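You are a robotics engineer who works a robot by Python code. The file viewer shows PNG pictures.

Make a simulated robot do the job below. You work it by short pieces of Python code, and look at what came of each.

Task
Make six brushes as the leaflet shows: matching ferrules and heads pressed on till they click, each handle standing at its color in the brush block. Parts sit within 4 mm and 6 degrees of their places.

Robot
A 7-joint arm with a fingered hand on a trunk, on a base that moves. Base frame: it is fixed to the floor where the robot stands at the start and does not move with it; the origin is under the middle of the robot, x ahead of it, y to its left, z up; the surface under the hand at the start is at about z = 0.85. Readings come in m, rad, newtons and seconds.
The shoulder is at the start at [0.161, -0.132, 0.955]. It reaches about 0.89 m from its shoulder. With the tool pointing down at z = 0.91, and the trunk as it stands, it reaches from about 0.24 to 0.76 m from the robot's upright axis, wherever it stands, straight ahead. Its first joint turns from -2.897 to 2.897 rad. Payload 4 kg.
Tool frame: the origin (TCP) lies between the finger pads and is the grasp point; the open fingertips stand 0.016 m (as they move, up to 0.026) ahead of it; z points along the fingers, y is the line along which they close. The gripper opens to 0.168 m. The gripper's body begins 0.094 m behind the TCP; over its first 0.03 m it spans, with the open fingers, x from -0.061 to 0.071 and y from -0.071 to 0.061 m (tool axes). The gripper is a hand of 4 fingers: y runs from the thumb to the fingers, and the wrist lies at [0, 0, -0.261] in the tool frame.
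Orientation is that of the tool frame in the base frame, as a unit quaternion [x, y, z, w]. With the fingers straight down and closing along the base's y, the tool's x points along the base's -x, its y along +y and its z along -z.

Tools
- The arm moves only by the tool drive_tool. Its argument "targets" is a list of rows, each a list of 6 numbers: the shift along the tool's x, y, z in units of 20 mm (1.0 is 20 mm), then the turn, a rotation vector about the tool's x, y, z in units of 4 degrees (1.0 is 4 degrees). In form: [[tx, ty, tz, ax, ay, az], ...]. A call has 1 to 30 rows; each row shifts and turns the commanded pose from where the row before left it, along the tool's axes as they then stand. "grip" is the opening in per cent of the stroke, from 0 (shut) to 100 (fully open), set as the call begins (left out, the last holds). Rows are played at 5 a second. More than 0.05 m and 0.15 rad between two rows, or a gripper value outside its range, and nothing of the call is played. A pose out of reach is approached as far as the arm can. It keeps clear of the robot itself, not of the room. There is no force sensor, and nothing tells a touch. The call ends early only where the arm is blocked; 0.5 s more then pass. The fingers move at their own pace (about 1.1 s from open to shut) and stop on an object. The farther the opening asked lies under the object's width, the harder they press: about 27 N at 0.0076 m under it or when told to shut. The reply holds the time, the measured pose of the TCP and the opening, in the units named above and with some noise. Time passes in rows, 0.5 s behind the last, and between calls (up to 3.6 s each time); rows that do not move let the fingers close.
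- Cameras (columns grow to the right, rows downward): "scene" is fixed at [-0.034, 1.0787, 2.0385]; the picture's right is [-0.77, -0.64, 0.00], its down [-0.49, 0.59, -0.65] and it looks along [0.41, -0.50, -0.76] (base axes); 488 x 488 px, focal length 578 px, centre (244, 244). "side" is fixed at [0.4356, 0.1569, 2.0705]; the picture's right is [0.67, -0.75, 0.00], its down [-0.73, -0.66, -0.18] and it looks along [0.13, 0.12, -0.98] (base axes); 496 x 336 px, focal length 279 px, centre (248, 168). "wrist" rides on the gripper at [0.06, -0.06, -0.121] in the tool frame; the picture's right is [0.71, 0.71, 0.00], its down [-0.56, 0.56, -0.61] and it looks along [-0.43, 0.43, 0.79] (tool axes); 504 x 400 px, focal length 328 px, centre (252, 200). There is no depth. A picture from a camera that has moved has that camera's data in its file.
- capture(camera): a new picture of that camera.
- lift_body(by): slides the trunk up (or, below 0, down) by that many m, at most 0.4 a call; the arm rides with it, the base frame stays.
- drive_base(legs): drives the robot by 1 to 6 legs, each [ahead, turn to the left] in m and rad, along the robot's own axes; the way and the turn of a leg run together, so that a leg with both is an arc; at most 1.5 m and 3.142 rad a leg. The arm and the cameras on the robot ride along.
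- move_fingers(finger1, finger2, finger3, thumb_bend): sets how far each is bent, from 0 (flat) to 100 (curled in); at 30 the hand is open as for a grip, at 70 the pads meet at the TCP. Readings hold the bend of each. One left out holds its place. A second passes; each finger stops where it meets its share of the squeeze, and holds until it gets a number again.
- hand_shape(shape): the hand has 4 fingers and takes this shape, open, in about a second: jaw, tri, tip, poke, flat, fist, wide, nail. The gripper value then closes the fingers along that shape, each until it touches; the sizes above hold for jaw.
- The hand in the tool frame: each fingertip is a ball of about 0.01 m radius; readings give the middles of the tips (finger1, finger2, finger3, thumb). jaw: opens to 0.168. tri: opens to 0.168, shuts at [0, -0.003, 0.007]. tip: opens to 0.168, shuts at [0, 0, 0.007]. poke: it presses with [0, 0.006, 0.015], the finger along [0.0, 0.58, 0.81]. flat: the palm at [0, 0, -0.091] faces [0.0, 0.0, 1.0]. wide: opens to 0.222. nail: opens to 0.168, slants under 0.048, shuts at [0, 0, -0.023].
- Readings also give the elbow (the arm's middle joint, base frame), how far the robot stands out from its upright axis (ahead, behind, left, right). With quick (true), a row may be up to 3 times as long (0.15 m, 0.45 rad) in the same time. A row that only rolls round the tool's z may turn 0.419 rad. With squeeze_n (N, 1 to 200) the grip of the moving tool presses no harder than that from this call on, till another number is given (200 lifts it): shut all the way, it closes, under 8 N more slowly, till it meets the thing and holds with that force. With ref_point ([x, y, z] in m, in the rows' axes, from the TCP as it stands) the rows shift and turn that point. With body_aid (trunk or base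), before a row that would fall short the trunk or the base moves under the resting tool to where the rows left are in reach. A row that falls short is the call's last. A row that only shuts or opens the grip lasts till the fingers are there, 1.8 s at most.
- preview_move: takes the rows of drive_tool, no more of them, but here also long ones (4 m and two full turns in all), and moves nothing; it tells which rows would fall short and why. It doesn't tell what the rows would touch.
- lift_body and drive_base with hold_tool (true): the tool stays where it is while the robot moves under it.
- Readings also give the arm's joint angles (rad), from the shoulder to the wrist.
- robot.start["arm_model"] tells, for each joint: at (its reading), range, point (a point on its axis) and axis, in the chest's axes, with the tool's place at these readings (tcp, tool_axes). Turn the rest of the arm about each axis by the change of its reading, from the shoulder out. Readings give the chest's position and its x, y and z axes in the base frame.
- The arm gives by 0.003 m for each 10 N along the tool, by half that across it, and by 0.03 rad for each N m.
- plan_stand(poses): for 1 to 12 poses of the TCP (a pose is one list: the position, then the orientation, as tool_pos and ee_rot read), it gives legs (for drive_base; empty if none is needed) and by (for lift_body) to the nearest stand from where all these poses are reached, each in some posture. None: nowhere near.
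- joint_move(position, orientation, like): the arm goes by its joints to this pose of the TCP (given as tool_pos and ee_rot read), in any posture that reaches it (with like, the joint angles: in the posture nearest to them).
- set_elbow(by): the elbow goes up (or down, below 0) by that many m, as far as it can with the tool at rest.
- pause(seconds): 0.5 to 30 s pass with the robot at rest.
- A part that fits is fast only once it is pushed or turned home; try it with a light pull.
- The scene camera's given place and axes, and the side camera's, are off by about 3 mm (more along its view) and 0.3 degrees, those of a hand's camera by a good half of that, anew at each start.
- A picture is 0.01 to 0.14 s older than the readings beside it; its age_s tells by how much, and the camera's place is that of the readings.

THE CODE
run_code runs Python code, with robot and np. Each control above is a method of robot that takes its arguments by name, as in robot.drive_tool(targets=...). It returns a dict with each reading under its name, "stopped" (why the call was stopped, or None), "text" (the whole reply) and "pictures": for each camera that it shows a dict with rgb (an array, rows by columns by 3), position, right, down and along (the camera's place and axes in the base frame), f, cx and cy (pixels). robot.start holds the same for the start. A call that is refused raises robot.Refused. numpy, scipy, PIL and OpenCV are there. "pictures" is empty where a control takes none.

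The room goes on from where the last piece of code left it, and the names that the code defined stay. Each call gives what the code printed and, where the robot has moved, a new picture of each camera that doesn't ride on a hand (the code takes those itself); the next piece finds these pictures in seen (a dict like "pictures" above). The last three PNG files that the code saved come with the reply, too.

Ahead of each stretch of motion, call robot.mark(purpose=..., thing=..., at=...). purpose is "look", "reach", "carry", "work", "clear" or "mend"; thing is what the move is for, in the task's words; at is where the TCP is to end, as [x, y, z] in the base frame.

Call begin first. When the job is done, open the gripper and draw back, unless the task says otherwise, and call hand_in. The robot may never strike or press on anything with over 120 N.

Request:
begin()

```text
The code runs in /workdir/runs/start0.
clock: 0.0
tool_pos: [0.4803, -0.1779, 1.0713]
ee_rot: [0.001, 1.0, 0.0, 0.0]
width: 0.1679
shape: jaw
bend: [30.0, 30.0, 30.0, 30.0]
fingertips: [[0.0938, -0.0004, 0.0078], [0.0008, 0.0932, 0.0074], [-0.0927, 0.0001, 0.0068], [0.0005, -0.0934, 0.0064]]
joint angles: [0.918, -0.656, 0.024, 1.546, -0.511, 1.571, -1.321]
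elbow: [0.2002, -0.144, 1.2981]
trunk travel left (down, up): [-0.518, 0.072]
robot x, y, heading: [0.0019, -0.0034, 0.002]
stands out: [0.584, 0.255, 0.267, 0.284]
chest position: [-0.0002, 0.001, 1.0333]
chest axes: [[1.0, 0.0, 0.0], [0.0, 1.0, 0.0], [0.0, 0.0, 1.0]]
at 0 s; pictures: scene, side
```

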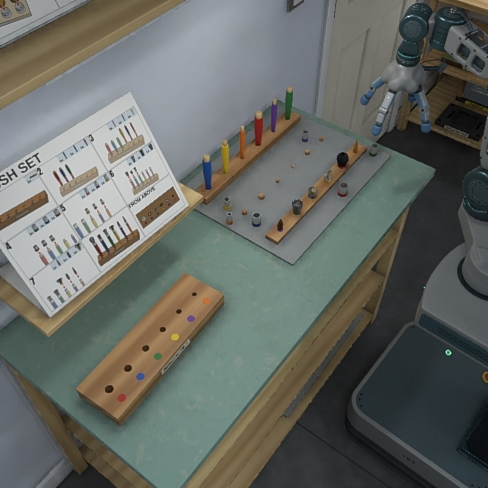

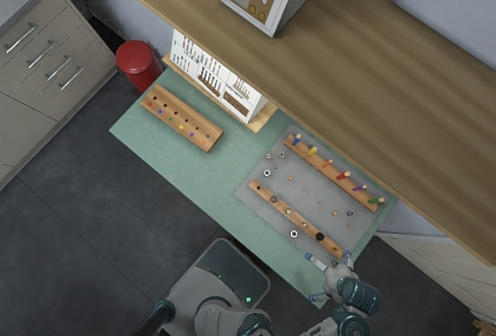

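```python
from PIL import Image
import cv2, json
print({k:(v if k!='pictures' else list(v.keys())) for k,v in robot.start.items() if k not in('text',)})
def save(pic,name,box=None,s=3):
    im=pic['rgb'] if isinstance(pic,dict) else pic
    if box: im=im[box[1]:box[3],box[0]:box[2]]
    Image.fromarray(cv2.resize(np.ascontiguousarray(im),None,fx=s,fy=s,interpolation=cv2.INTER_CUBIC)).save(name)
P=robot.start['pictures']
for k in P: print(k,{a:b for a,b in P[k].items() if a!='rgb'})
save(P['scene'],'a.png',(0,80,210,330),5)
save(P['scene'],'b.png',(180,70,410,280),5)
w=robot.capture(camera='wrist'); print(w['text'])
save(w['pictures']['wrist'],'c.png',None,2)
```

```text
{'stopped': None, 'clock': 0.0, 'tool_pos': [0.4803, -0.1779, 1.0713], 'ee_rot': [0.001, 1.0, 0.0, 0.0], 'width': 0.1679, 'shape': 'jaw', 'bend': [30.0, 30.0, 30.0, 30.0], 'fingertips': [[0.0938, -0.0004, 0.0078], [0.0008, 0.0932, 0.0074], [-0.0927, 0.0001, 0.0068], [0.0005, -0.0934, 0.0064]], 'joint angles': [0.918, -0.656, 0.024, 1.546, -0.511, 1.571, -1.321], 'elbow': [0.2002, -0.144, 1.2981], 'trunk travel left (down, up)': [-0.518, 0.072], 'robot x, y, heading': [0.0019, -0.0034, 0.002], 'stands out': [0.584, 0.255, 0.267, 0.284], 'chest position': [-0.0002, 0.001, 1.0333], 'chest axes': [[1.0, 0.0, 0.0], [0.0, 1.0, 0.0], [0.0, 0.0, 1.0]], 'pictures': ['scene', 'wrist', 'side'], 'arm_model': {'at': [0.91717, -0.65537, 0.02426, 1.54654, -0.51173, 1.5708, -1.32069], 'range': [[-2.86234, 2.86234], [-2.35619, 2.35619], [-1.46608, 2.05949], [0.03491, 2.56563], [-1.46608, 1.46608], [-2.00713, 2.00713], [-3.00197, 3.00197]], 'point': [[0.06, 0.0, -0.1597], [0.1609, -0.1318, -0.0797], [0.1609, -0.1318, 0.0001], [0.2018, -0.1427, 0.2614], [0.4061, -0.1974, 0.2973], [0.4787, -0.1789, 0.2973], [0.4787, -0.1789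, 0.2273]], 'axis': [[0.0, 0.0, -1.0], [0.0, 0.0, -1.0], [0.2588, 0.9659, 0.0], [0.2588, 0.9659, 0.0], [0.0, 0.0, -1.0], [-0.2474, 0.9689, 0.0], [0.0, 0.0, -1.0]], 'slides': [False, False, False, False, False, False, False], 'tcp': [0.4787, -0.1789, 0.0366], 'tool_axes': [[-1.0, 0.0001, 0.0], [0.0001, 1.0, 0.0], [0.0, 0.0, -1.0]]}}
scene {'position': array([-0.034 ,  1.0787,  2.0385]), 'right': array([-0.7681, -0.6404,  0.    ]), 'down': array([-0.4885,  0.5859, -0.6466]), 'along': array([ 0.4141, -0.4966, -0.7628]), 'f': 578.5, 'cx': 244.0, 'cy': 244.0, 'age_s': 0.103}
wrist {'position': array([ 0.418 , -0.2386,  1.1924]), 'right': array([-7.074e-01,  7.068e-01,  5.000e-04]), 'down': array([0.5581, 0.5583, 0.6139]), 'along': array([ 0.4336,  0.4346, -0.7894]), 'f': 328.5, 'cx': 252.0, 'cy': 200.0, 'age_s': 0.032}
side {'position': array([0.4356, 0.1569, 2.0705]), 'right': array([ 0.6658, -0.7461,  0.    ]), 'down': array([-0.734 , -0.655 , -0.1796]), 'along': array([ 0.134 ,  0.1196, -0.9837]), 'f': 279.4, 'cx': 248.0, 'cy': 168.0, 'age_s': 0.039}
taken
at 0 s; pictures: a.png, b.png, c.png
```

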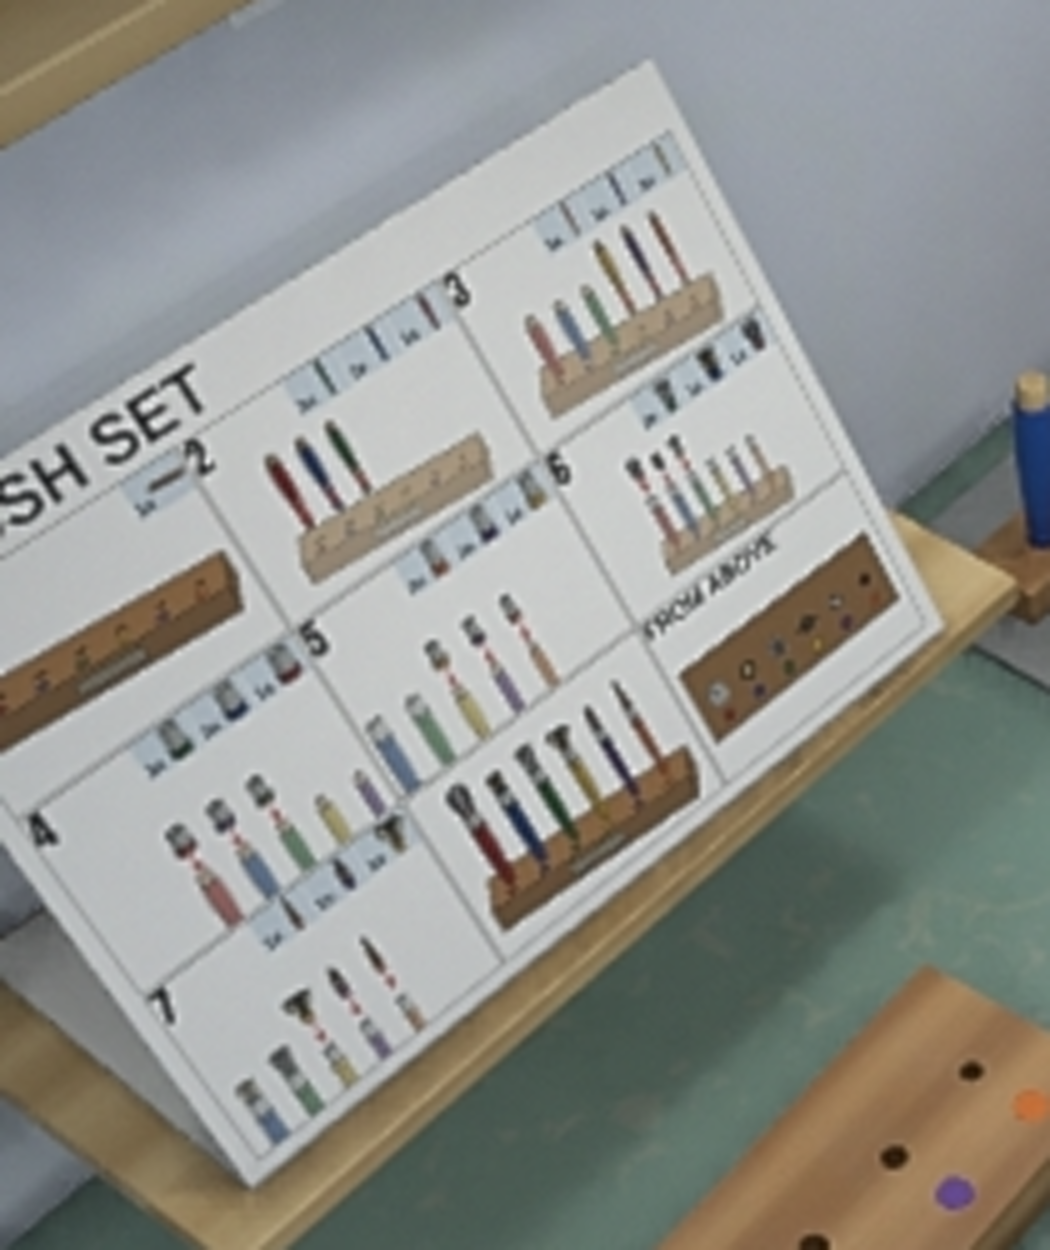

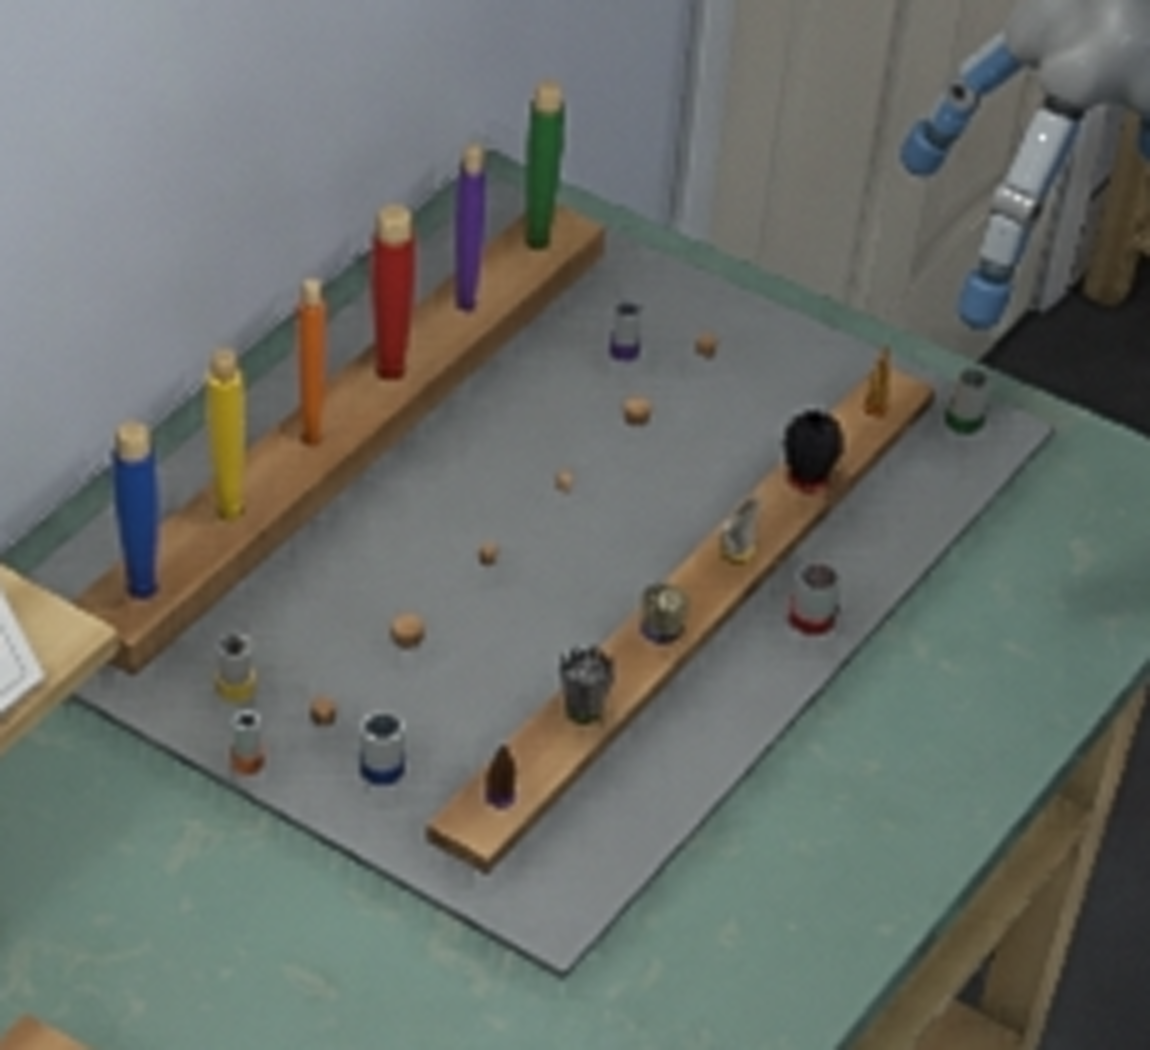

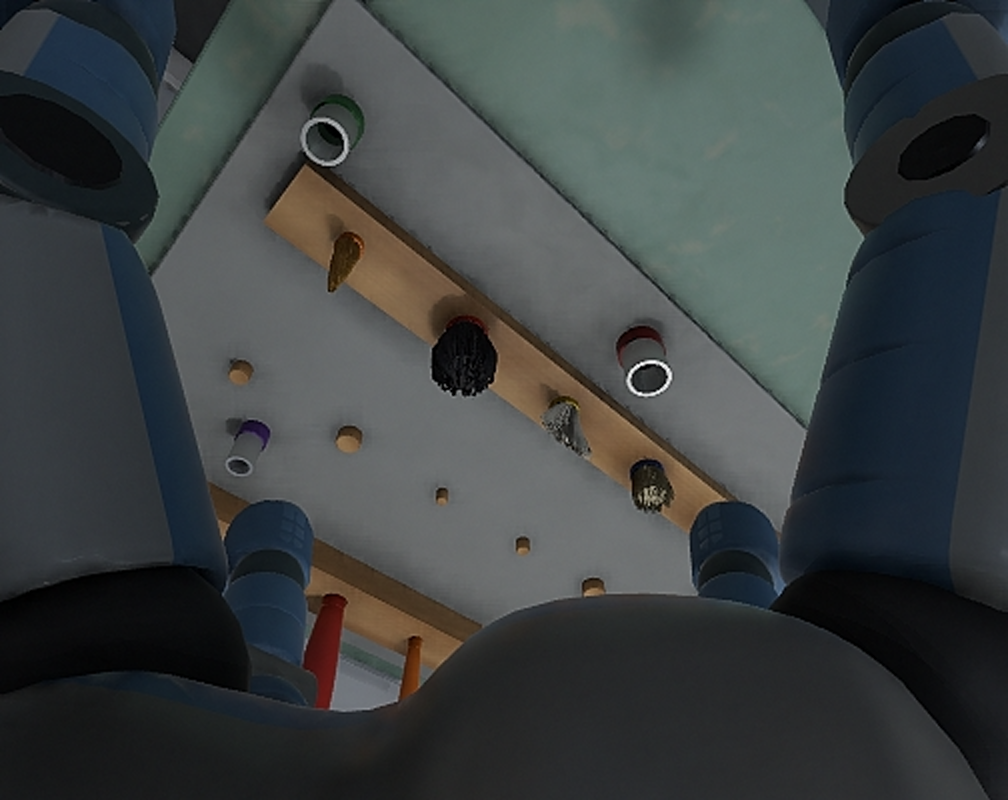

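```python
def cap(c,n=1):
    ims=[]
    for i in range(n):
        p=robot.capture(camera=c)['pictures'][c]; ims.append(p['rgb'].astype(np.float32))
    p=dict(p); p['rgbf']=np.mean(ims,0); p['rgb']=np.clip(p['rgbf']+.5,0,255).astype(np.uint8); 
    p['sd']=float(np.std(ims,0).mean())
    return p
def ray(p,u,v):
    d=np.array(p['along'])+np.array(p['right'])*(u-p['cx'])/p['f']+np.array(p['down'])*(v-p['cy'])/p['f']
    return np.array(p['position'],float),d/np.linalg.norm(d)
def onz(p,u,v,z):
    o,d=ray(p,u,v); return o+d*(z-o[2])/d[2]
def proj(p,X):
    X=np.asarray(X,float)-np.array(p['position'])
    z=X@np.array(p['along'])
    return np.stack([p['cx']+p['f']*(X@np.array(p['right']))/z,p['cy']+p['f']*(X@np.array(p['down']))/z],-1)
def tri(obs):
    A=np.zeros((3,3));b=np.zeros(3)
    for p,u,v in obs:
        o,d=ray(p,u,v);M=np.eye(3)-np.outer(d,d);A+=M;b+=M@o
    X=np.linalg.solve(A,b)
    return X,[np.round(proj(p,X)-[u,v],1).tolist() for p,u,v in obs]
S0=cap('scene',16);D0=cap('side',16);W0=cap('wrist',8)
print(S0['sd'],D0['sd'],W0['sd'],robot.capture(camera='side')['text'])
save(S0,'a.png',(0,80,210,330),5)
save(D0,'b.png',(130,20,290,170),7)
save(D0,'c.png',(225,110,405,290),6)
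```

```text
0.7459140419960022 0.761678159236908 4.624743938446045 taken
at 0 s; pictures: a.png, b.png, c.png
```

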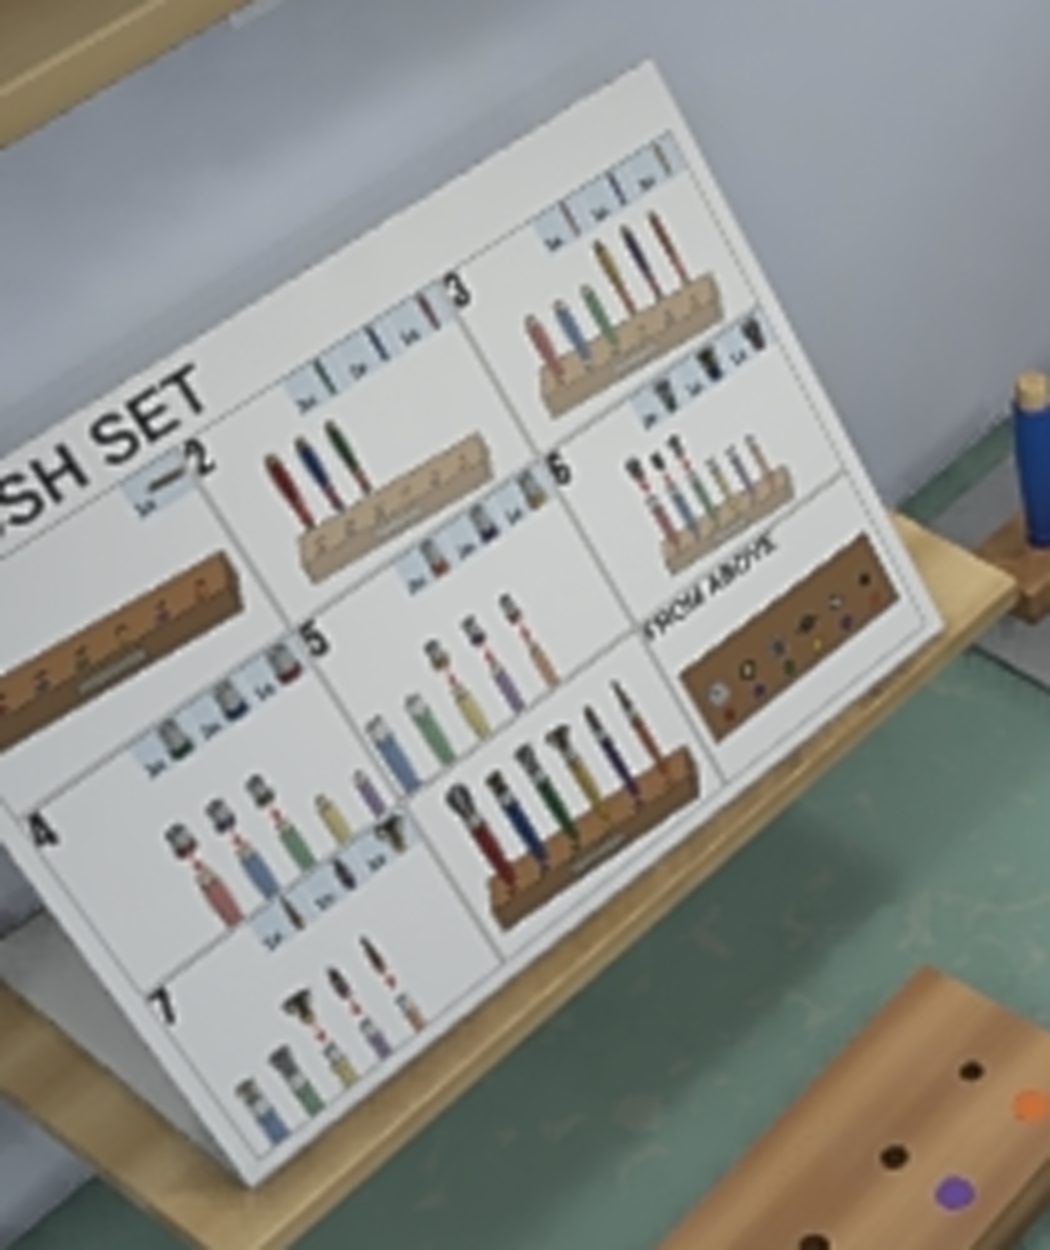

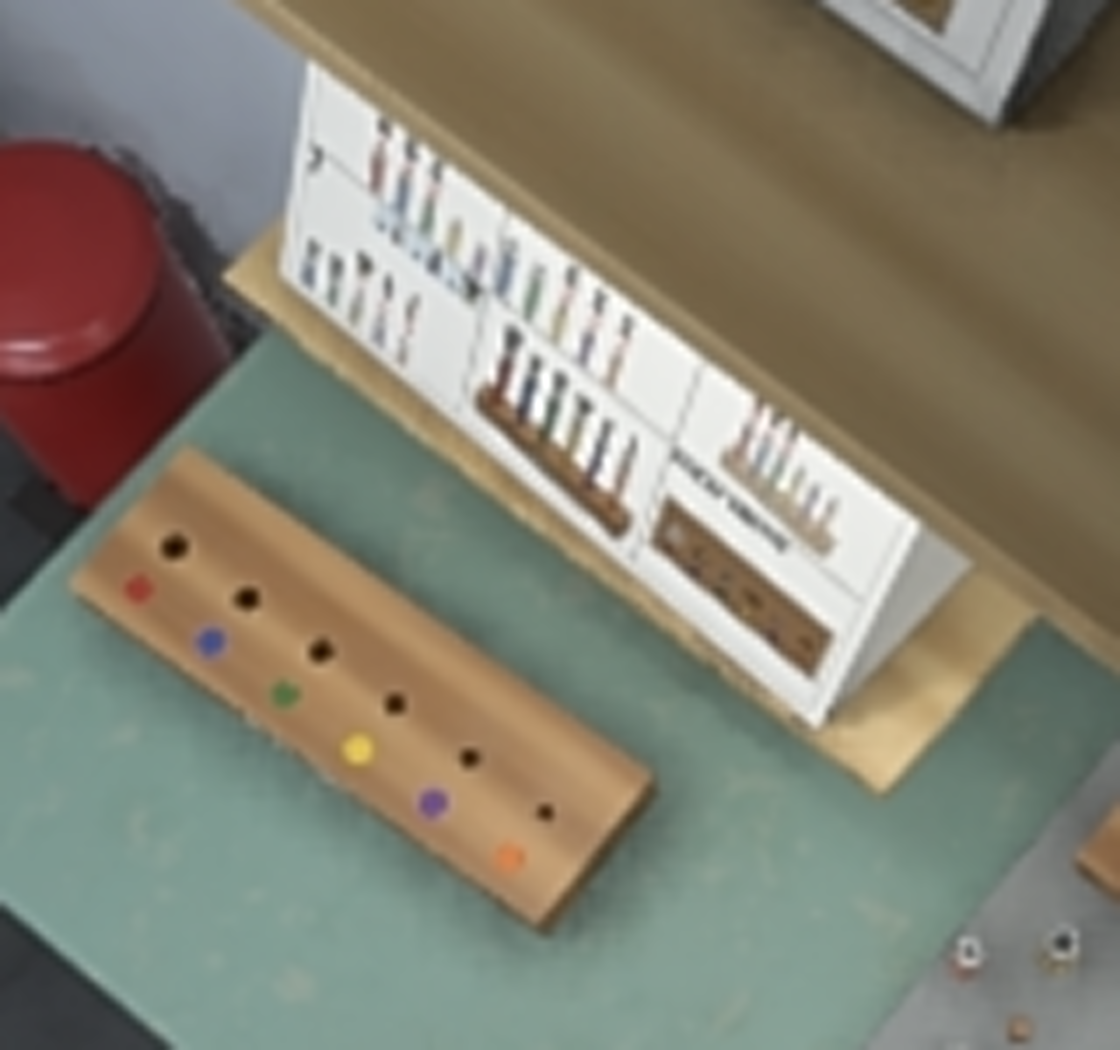

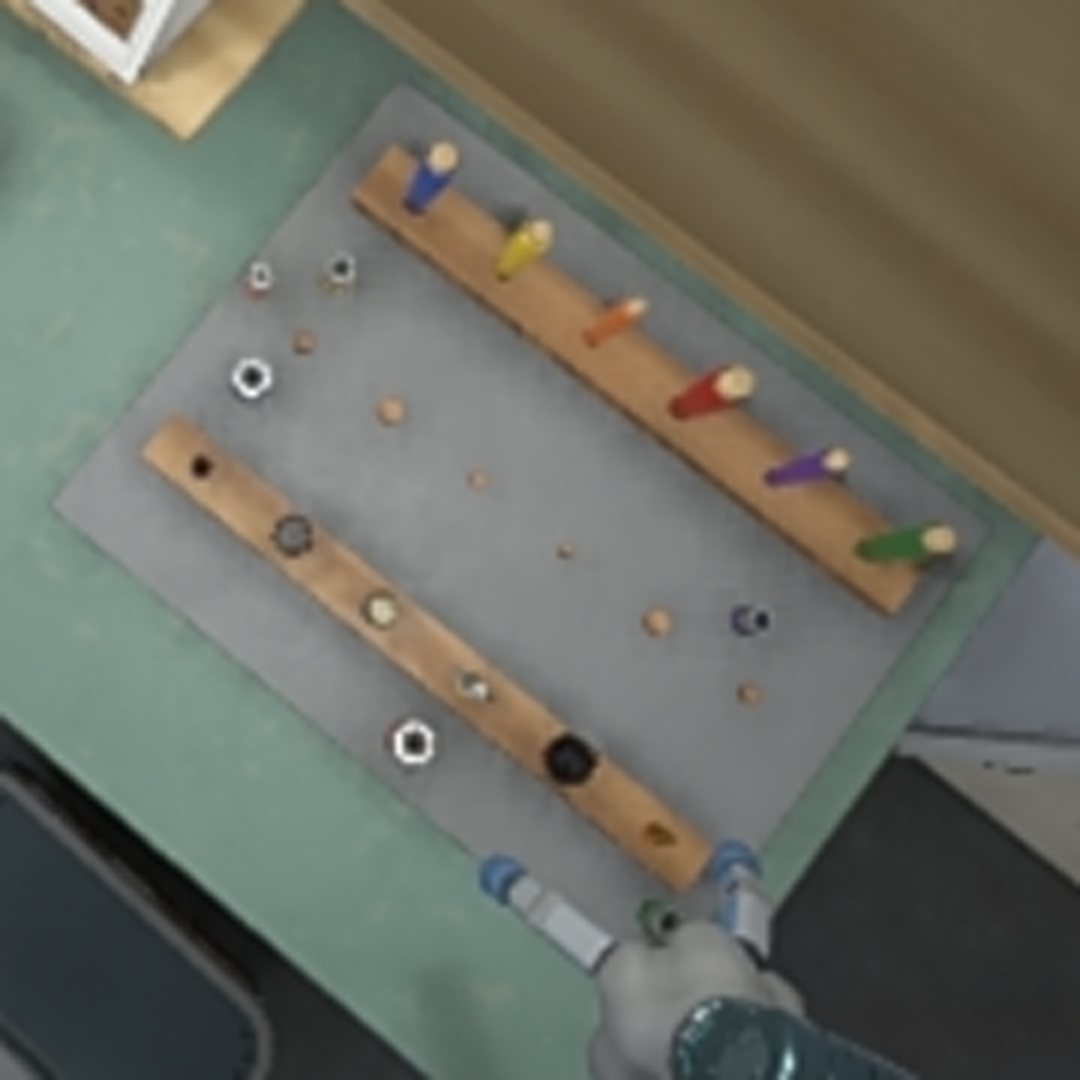

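```python
np.set_printoptions(precision=4,suppress=True,linewidth=160)
sb=lambda x,y:(S0,180+x/5,70+y/5)
dc=lambda x,y:(D0,225+x/6,110+y/6)
db=lambda x,y:(D0,130+x/7,20+y/7)
for n,a,b in [('blue top',(133,435),(444,157)),('yellow',(224,358),(540,234)),('orange',(313,287),(637,306)),('red',(395,217),(737,383)),('purple',(474,153),(838,461)),('green',(548,91),(939,539)),
 ('blue bot',(143,591),(414,205)),('yellow',(231,513),(504,272)),('orange',(312,439),(592,339)),('red',(391,371),(681,408)),('purple',(466,305),(772,478)),('green',(538,241),(865,548)),
 ('F blue',(383,724),(252,377)),('F yel',(234,644),(341,268)),('F ora',(247,719),(260,275)),('F red',(819,575),(414,743)),('F pur',(628,309),(760,620)),('F grn',(973,378),(665,920)),
 ('mat',(565,973),(52,505)),('peg',(407,625),(392,410)),('peg',(637,405),(657,622)),('rail',(428,830),(142,455)),('rail',(487,860),(142,455)),('rail',(932,392),(683,890))]:
    print(n,*tri([sb(*a),dc(*b)]))
save(S0,'a.png',(65,260,235,430),6)
save(S0,'b.png',(0,0,244,244),4)
save(W0,'c.png',(90,20,400,330),4)
```

```text
blue top [0.8154 0.2215 0.9881] [[-0.5, -0.2], [-0.1, 0.3]]
yellow [0.8184 0.1404 0.988 ] [[-0.0, -0.0], [-0.0, -0.0]]
orange [0.8215 0.0612 0.9886] [[-0.5, -0.2], [-0.1, 0.4]]
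red [ 0.8253 -0.0194  0.9889] [[-0.3, -0.1], [-0.1, 0.2]]
purple [ 0.8291 -0.1002  0.9875] [[-0.3, -0.1], [-0.1, 0.2]]
green [ 0.8324 -0.1792  0.9879] [[-0.2, -0.1], [-0.0, 0.1]]
blue bot [0.8144 0.2218 0.8704] [[-0.3, -0.1], [-0.0, 0.2]]
yellow [0.8191 0.1396 0.8703] [[-0.4, -0.2], [-0.1, 0.3]]
orange [0.8227 0.0602 0.8723] [[-0.3, -0.1], [-0.1, 0.2]]
red [ 0.826  -0.0197  0.872 ] [[-0.4, -0.1], [-0.1, 0.2]]
purple [ 0.8296 -0.0998  0.8723] [[-0.3, -0.1], [-0.1, 0.2]]
green [ 0.8334 -0.1796  0.8735] [[-0.5, -0.1], [-0.1, 0.3]]
F blue [0.6345 0.2254 0.8843] [[-0.5, -0.2], [-0.1, 0.3]]
F yel [0.7383 0.2299 0.8828] [[-0.5, -0.2], [-0.1, 0.3]]
F ora [0.6946 0.2701 0.8842] [[-0.7, -0.2], [-0.1, 0.4]]
F red [ 0.5163 -0.0259  0.8836] [[-0.4, -0.1], [-0.1, 0.3]]
F pur [ 0.7424 -0.1529  0.8811] [[-0.3, -0.1], [-0.1, 0.2]]
F grn [ 0.539  -0.2275  0.8866] [[-0.7, -0.1], [-0.1, 0.5]]
mat [0.4719 0.2742 0.8444] [[-0.8, -0.2], [-0.1, 0.5]]
peg [0.6892 0.1347 0.8561] [[-0.4, -0.1], [-0.1, 0.3]]
peg [ 0.6983 -0.1048  0.8585] [[-0.3, -0.1], [-0.0, 0.2]]
rail [0.5564 0.2562 0.8747] [[5.9, 1.3], [0.8, -3.7]]
rail [0.5427 0.2489 0.8597] [[-0.4, -0.1], [-0.1, 0.2]]
rail [ 0.5661 -0.2338  0.8567] [[-0.5, -0.1], [-0.1, 0.4]]
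at 0 s; pictures: a.png, b.png, c.png
```

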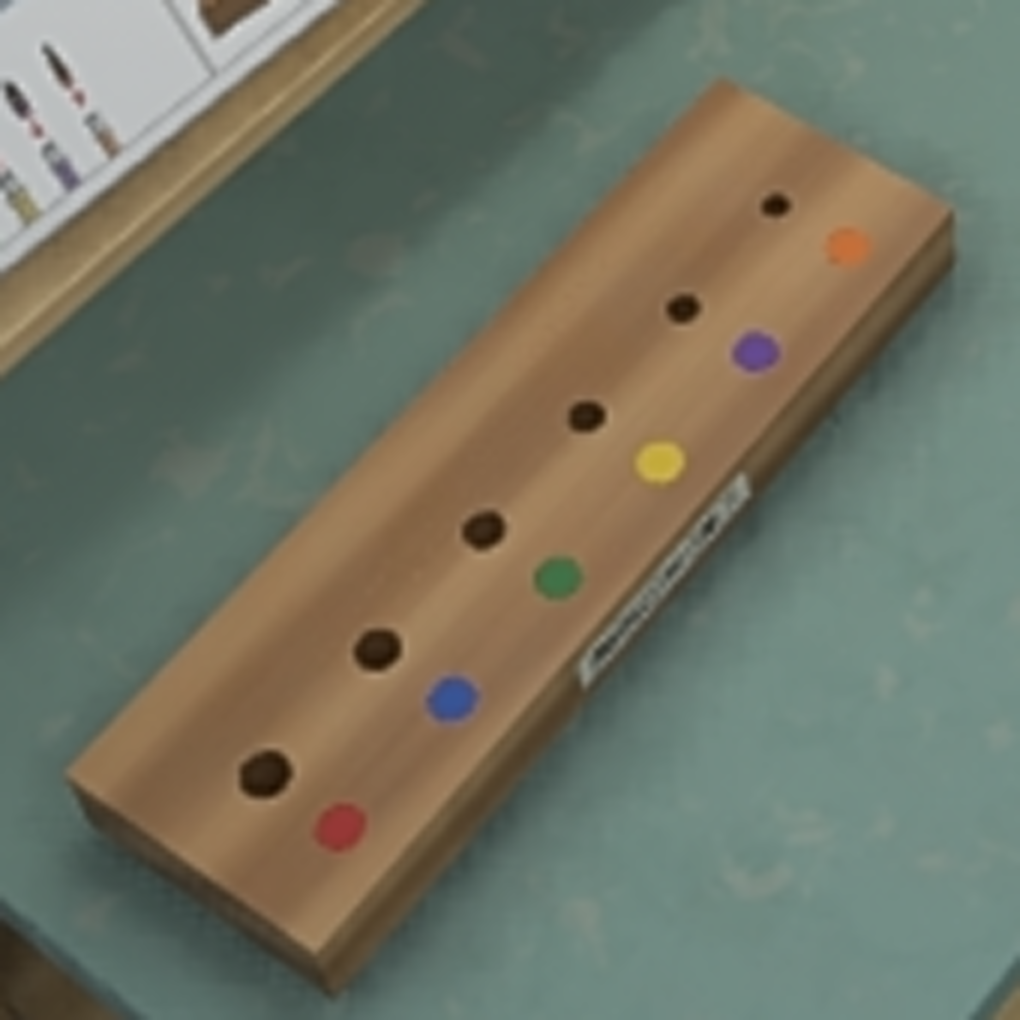

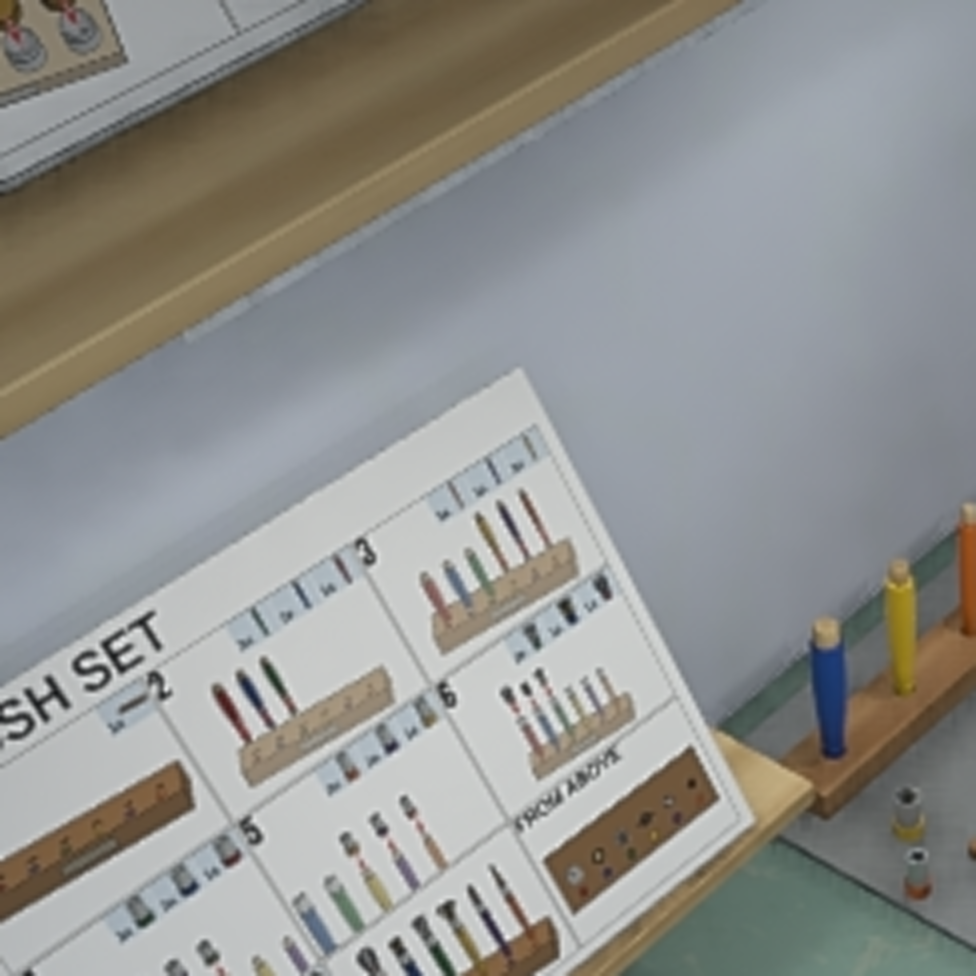

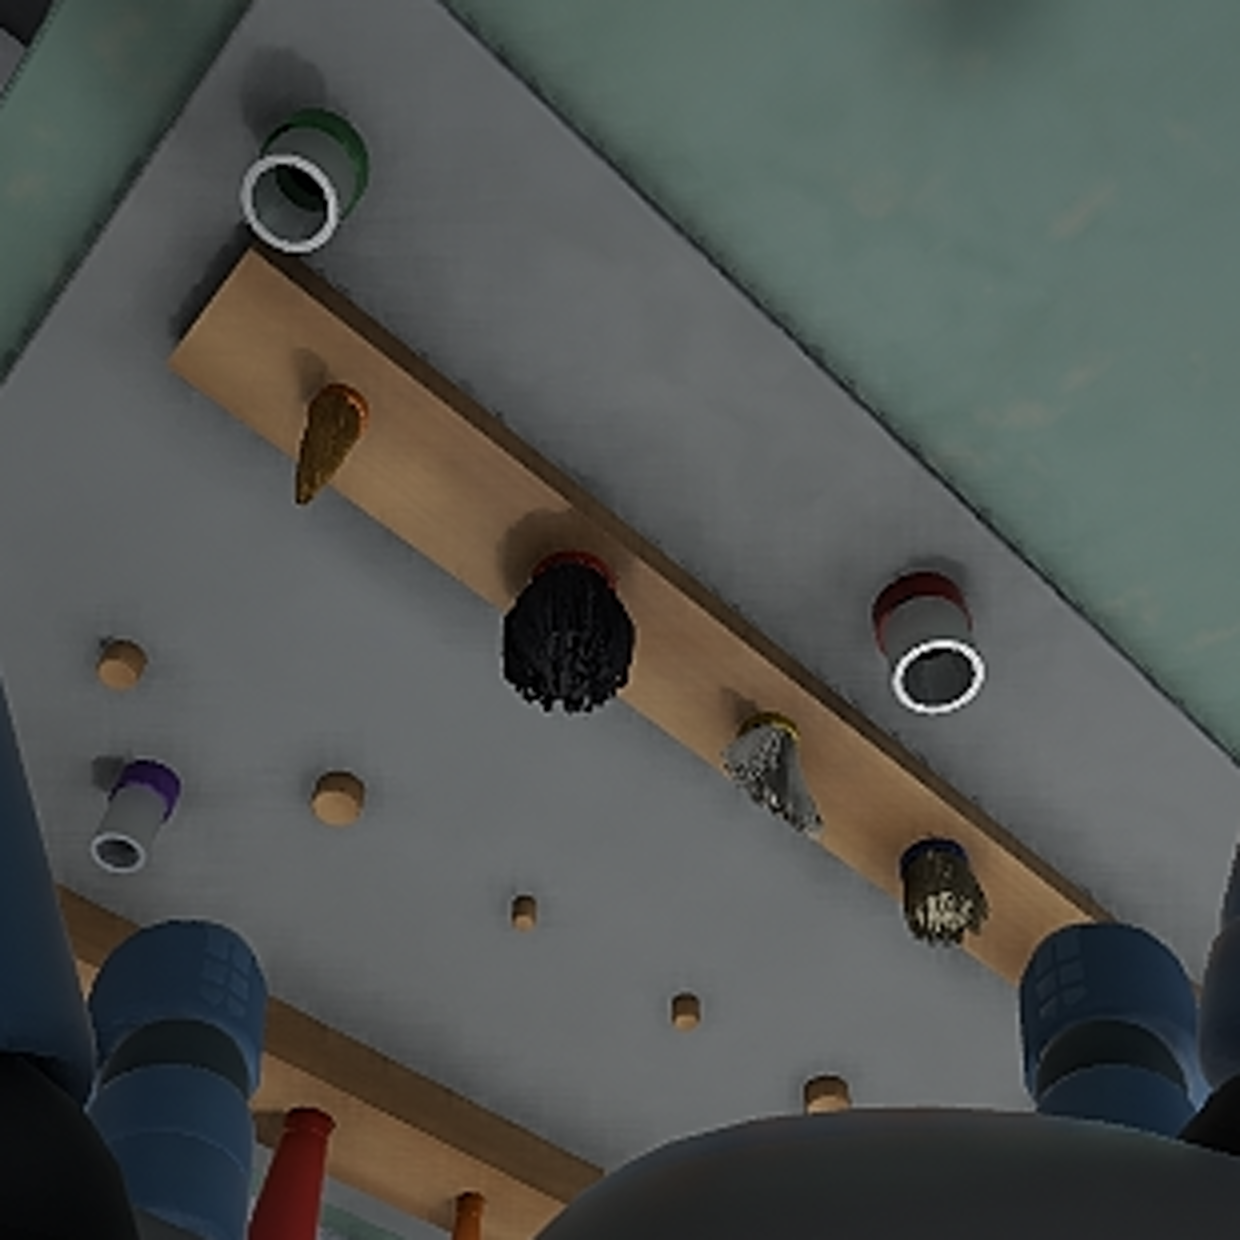

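```python
sa=lambda x,y:(S0,65+x/6,260+y/6)
for n,a,b in [('red',(265,773),(174,546)),('blue',(378,648),(247,598)),('green',(484,529),(321,651)),('yellow',(587,416),(395,704)),('purple',(683,308),(470,758)),('orange',(776,205),(545,812)),
  ('c1',(66,775),(188,445)),('c2',(318,957),(68,582)),('c3',(953,206),(540,925)),('c4',(724,77),(655,778))]:
    print(n,*tri([sa(*a),db(*b)]))
s1=lambda x,y:(S0,x/5,80+y/5)
for n,a,b in [('leaf br',(945,628),(820,725)),('leaf bl',(250,1188),(280,272)),('shelf r',(1015,580),(885,790)),('shelf l',(250,1255),(222,275))]:
    print(n,*tri([s1(*a),db(*b)]))
save(S0,'a.png',(0,0,130,70),8)
save(D0,'b.png',(200,0,330,60),8)
save(D0,'c.png',None,2)
```

```text
red [0.5554 0.8288 0.8841] [[-0.8, -0.3], [-0.1, 0.3]]
blue [0.5614 0.7686 0.8838] [[-0.8, -0.3], [-0.1, 0.4]]
green [0.5677 0.7084 0.8832] [[-0.7, -0.2], [-0.1, 0.3]]
yellow [0.5733 0.6481 0.8833] [[-0.8, -0.3], [-0.1, 0.4]]
purple [0.5794 0.588  0.883 ] [[-0.7, -0.2], [-0.1, 0.3]]
orange [0.585  0.528  0.8835] [[-0.7, -0.2], [-0.1, 0.4]]
c1 [0.6119 0.8744 0.8801] [[-0.7, -0.2], [-0.1, 0.3]]
c2 [0.4917 0.8633 0.881 ] [[-1.3, -0.4], [-0.1, 0.6]]
c3 [0.5301 0.4811 0.8812] [[-0.5, -0.2], [-0.1, 0.3]]
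c4 [0.6482 0.4924 0.8803] [[-0.6, -0.2], [-0.1, 0.3]]
leaf br [0.7075 0.405  1.0156] [[-1.2, -0.5], [-0.2, 0.7]]
leaf bl [0.7047 0.8287 1.0171] [[-0.9, -0.4], [-0.1, 0.4]]
shelf r [0.706  0.3541 1.01  ] [[-0.6, -0.2], [-0.1, 0.4]]
shelf l [0.6787 0.8502 1.0194] [[-1.6, -0.7], [-0.1, 0.9]]
at 0 s; pictures: a.png, b.png, c.png
```

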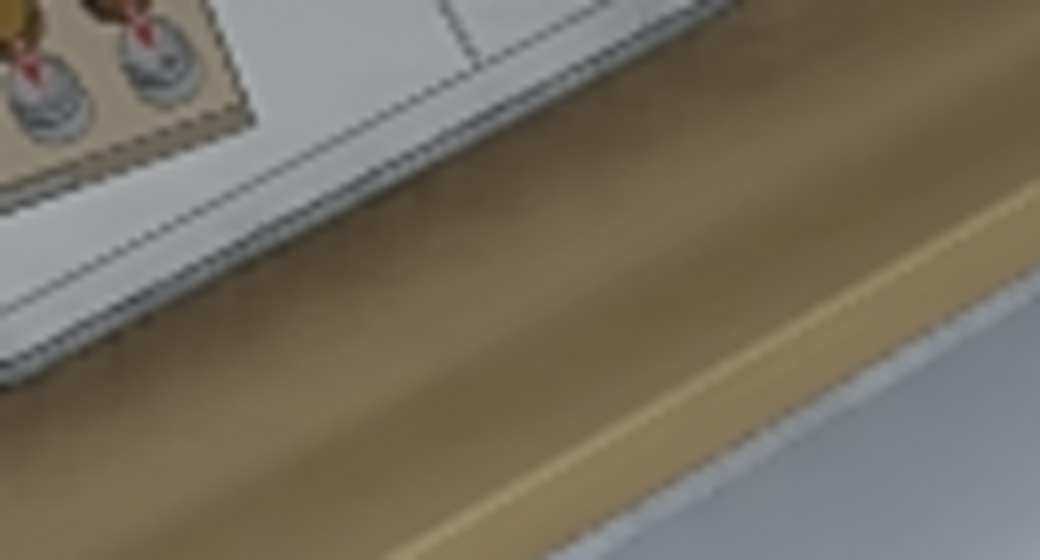

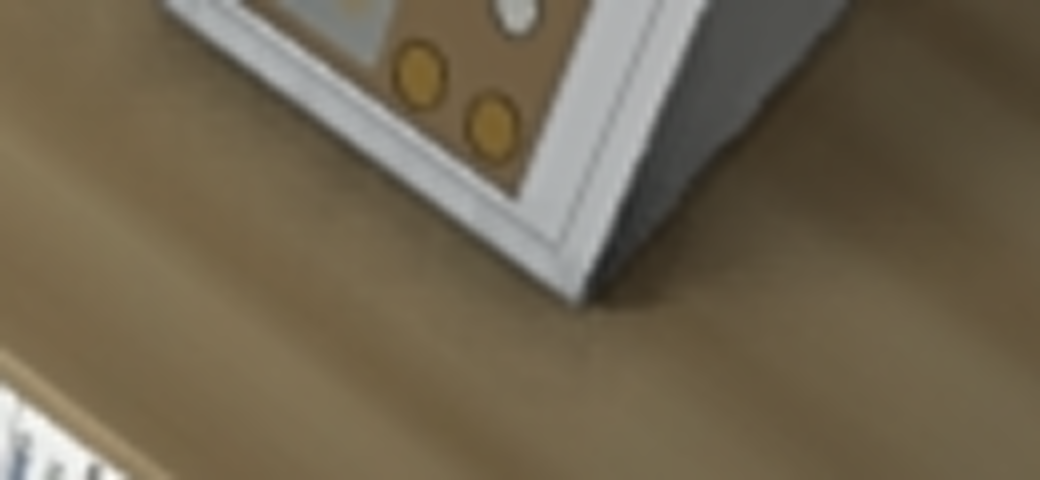

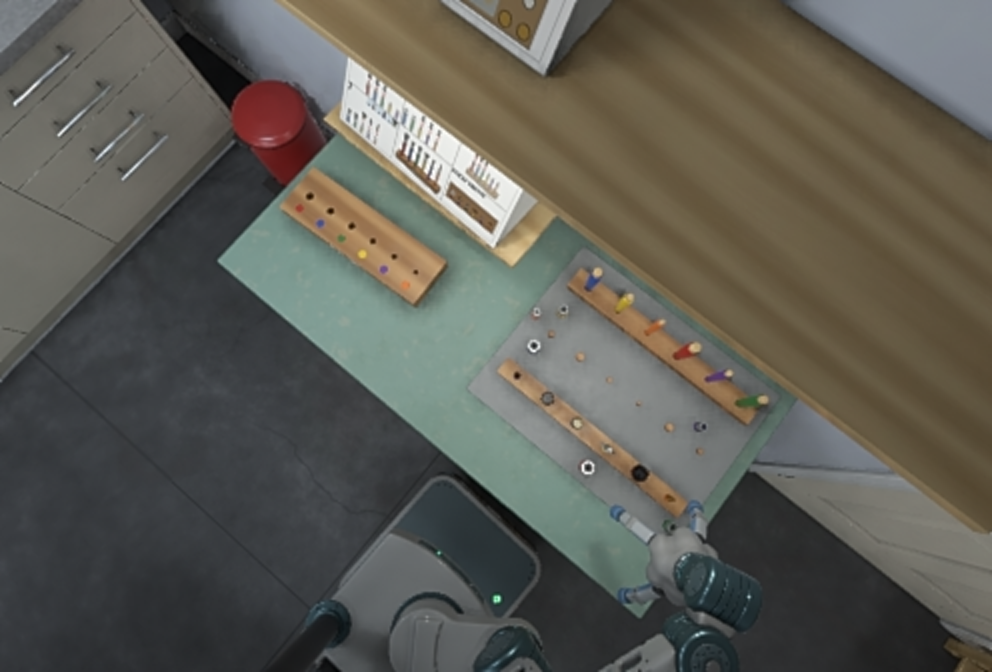

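```python
def plane(p,a,b):
    o,d1=ray(p,*a);_,d2=ray(p,*b);n=np.cross(d1,d2);return n/np.linalg.norm(n),o
def line(p1,a1,b1,p2,a2,b2,ys=(-0.2,0.3,0.8)):
    n1,o1=plane(p1,a1,b1);n2,o2=plane(p2,a2,b2)
    return np.array([np.linalg.solve(np.array([n1,n2,[0,1,0]]),[n1@o1,n2@o2,y]) for y in ys])
print('upper shelf top edge',line(S0,(0,405/4),(670/4,0),D0,(275/2,0),(985/2,530/2)))
print('table corners side',[onz(D0,u/2,v/2,0.845) for u,v in [(218,261),(641,617),(795,402)]])
print('table corners scene',[onz(S0,u,v,0.845) for u,v in [(436,171),(279,100),(170,488),(0,353)]])
save(S0,'a.png',(244,150,488,488),3)
save(D0,'b.png',(140,210,400,336),4)
import inspect
print([m for m in dir(robot) if not m.startswith('_')])
for m in ['drive_tool','preview_move','plan_stand','drive_base','joint_move','mark']:
    try: print(m,inspect.signature(getattr(robot,m)),getattr(robot,m).__doc__)
    except Exception as e: print(m,e)
```

```text
upper shelf top edge [[ 0.6382 -0.2     1.6146]
 [ 0.6157  0.3     1.6064]
 [ 0.5932  0.8     1.5982]]
table corners side [array([0.3095, 0.8959, 0.845 ]), array([ 0.3645, -0.3034,  0.845 ]), array([ 0.9277, -0.2784,  0.845 ])]
table corners scene [array([ 0.3529, -0.2933,  0.845 ]), array([ 0.9362, -0.2721,  0.845 ]), array([0.319 , 0.8856, 0.845 ]), array([0.8376, 0.9221, 0.845 ])]
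['Refused', 'start']
drive_tool (**given) None
preview_move (**given) None
plan_stand (**given) None
drive_base (**given) None
joint_move (**given) None
mark (**given) None
at 0 s; pictures: a.png, b.png
```

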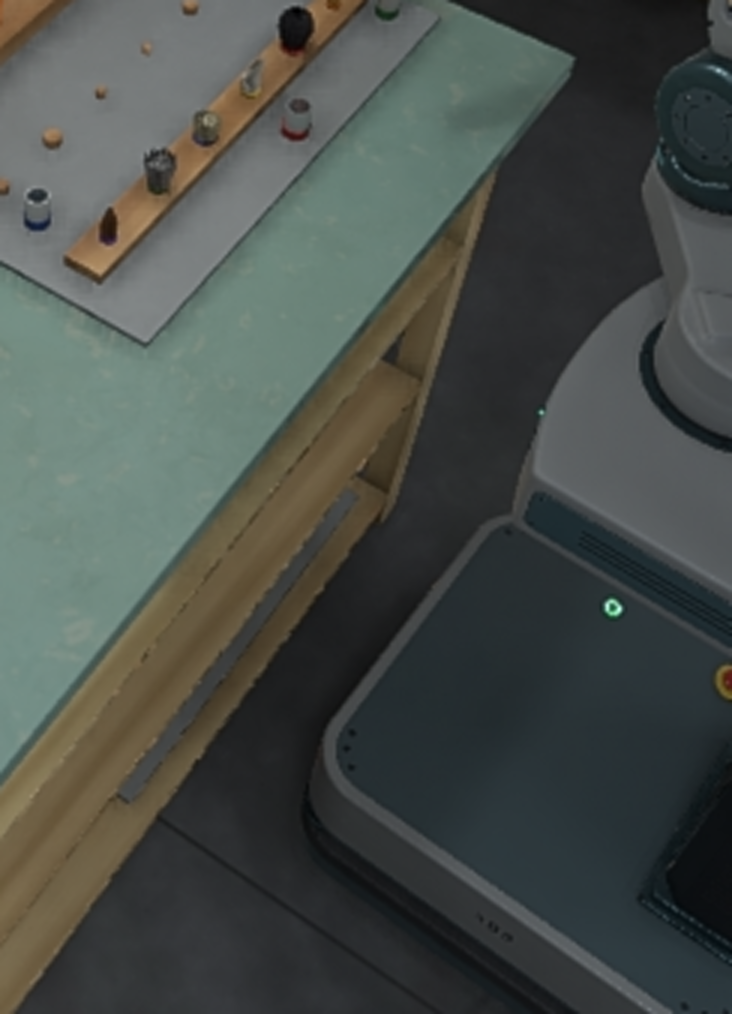

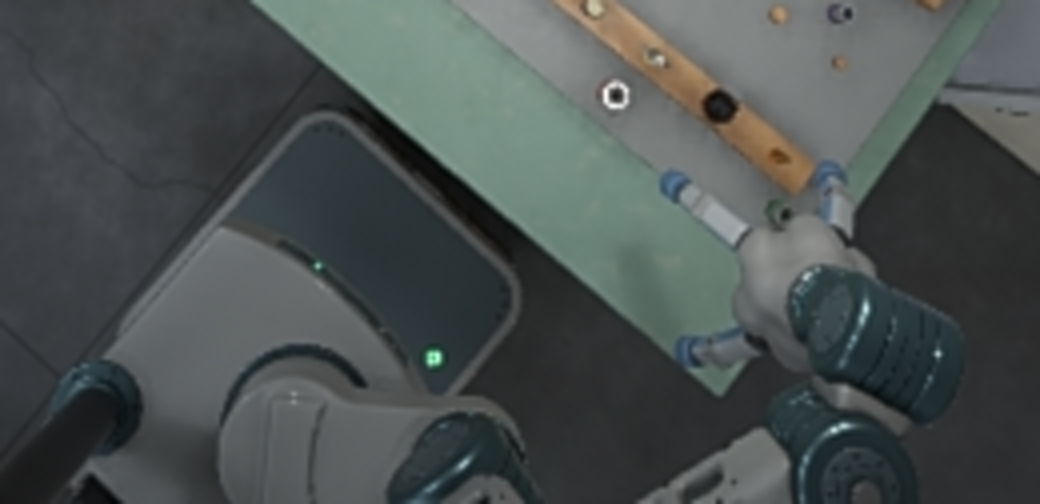

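```python
s2=lambda x,y:(S0,244+x/3,150+y/3)
d2=lambda x,y:(D0,140+x/4,210+y/4)
print('light',tri([s2(612,607),d2(433,358)]),tri([s2(541,412),d2(318,266)]))
print('FL corner',tri([s2(345,750),d2(322,126)]))
for z in (0.2,0.25,0.3,0.35):
    print(z,[onz(*d2(*q),z)[:2] for q in [(355,120),(510,262),(295,125),(515,320)]],[onz(*s2(*q),z)[:2] for q in [(325,730),(480,530)]])
print('leg foot',onz(*s2(388,520),0),onz(*s2(0,1014),0),onz(*s2(0,1014),0.1))
from scipy.spatial.transform import Rotation as Rot
from scipy.optimize import least_squares
AM=robot.start['arm_model']
q0=np.array(AM['at']);PT=np.array(AM['point']);AX=np.array(AM['axis']);QR=np.array(AM['range'])
def fk(q,pts=False):
    R=np.eye(3);t=np.zeros(3);out=[]
    for i in range(7):
        out.append(R@PT[i]+t)
        Ri=Rot.from_rotvec(AX[i]/np.linalg.norm(AX[i])*(q[i]-q0[i])).as_matrix()
        t=t+R@(PT[i]-Ri@PT[i]);R=R@Ri
    p=R@np.array(AM['tcp'])+t;Rt=R@np.array(AM['tool_axes']).T
    return (p,Rt,np.array(out)) if pts else (p,Rt)
print(fk(np.zeros(7),True))
down=[0,1,0,0]
H={'blue':(0.815,0.2216),'yellow':(0.8187,0.140),'orange':(0.822,0.0607),'red':(0.8256,-0.0195),'purple':(0.8293,-0.100),'green':(0.833,-0.1794)}
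B={'red':(0.5554,0.8288),'blue':(0.5614,0.7686),'green':(0.5677,0.7084),'yellow':(0.5733,0.6481),'purple':(0.5794,0.588),'orange':(0.585,0.528)}
def ps(l): 
    r=robot.plan_stand(poses=[list(map(float,p))+down for p in l]); print(r['text'])
ps([(*H['green'],0.96),(*H['green'],1.05),(*B['red'],1.06),(*B['red'],0.96)])
ps([(*H['red'],0.96),(*H['red'],1.05),(*B['red'],1.06),(*B['red'],0.96)])
ps([(*H['green'],0.96),(*H['green'],1.05),(*H['blue'],1.05)])
ps([(0.539,-0.2275,0.87),(0.742,-0.153,0.87),(*B['red'],1.06),(*B['red'],0.96)])
```

```text
light (array([ 0.0726, -0.1686,  0.238 ]), [[-0.4, -0.0], [-0.1, 0.2]]) (array([0.1744, 0.0872, 0.8067]), [[0.6, 0.0], [0.1, -0.4]])
FL corner (array([0.2144, 0.1926, 0.2544]), [[-0.6, -0.1], [-0.1, 0.3]])
0.2 [array([0.2521, 0.1609]), array([ 0.2545, -0.1709]), array([0.1815, 0.2283]), array([ 0.1942, -0.2337])] [array([0.2511, 0.1586]), array([ 0.2495, -0.1897])]
0.25 [array([0.257 , 0.1608]), array([ 0.2593, -0.1621]), array([0.1883, 0.2264]), array([ 0.2007, -0.2233])] [array([0.2433, 0.1836]), array([ 0.2418, -0.1552])]
0.3 [array([0.262 , 0.1607]), array([ 0.2642, -0.1533]), array([0.195 , 0.2245]), array([ 0.2071, -0.2129])] [array([0.2356, 0.2087]), array([ 0.234 , -0.1207])]
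0.35 [array([0.2669, 0.1606]), array([ 0.269 , -0.1446]), array([0.2018, 0.2226]), array([ 0.2136, -0.2024])] [array([0.2278, 0.2337]), array([ 0.2263, -0.0862])]
leg foot [ 0.3859 -0.2606  0.    ] [0.3756 0.5876 0.    ] [0.3555 0.6117 0.1   ]
(array([0.2261, 0.    , 0.8095]), array([[-0.    , -1.    , -0.    ],
       [ 1.    , -0.    ,  0.0001],
       [-0.0001, -0.    ,  1.    ]]), array([[ 0.06  ,  0.    , -0.1597],
       [ 0.226 , -0.    , -0.0797],
       [ 0.226 , -0.    ,  0.0001],
       [ 0.262 ,  0.    ,  0.2623],
       [ 0.2261,  0.0001,  0.4738],
       [ 0.2261,  0.    ,  0.5488],
       [ 0.2261,  0.    ,  0.6188]]))
legs: None
by: None
legs: None
by: None
legs: None
by: None
legs: None
by: None
at 0 s; pictures: scene, side
```

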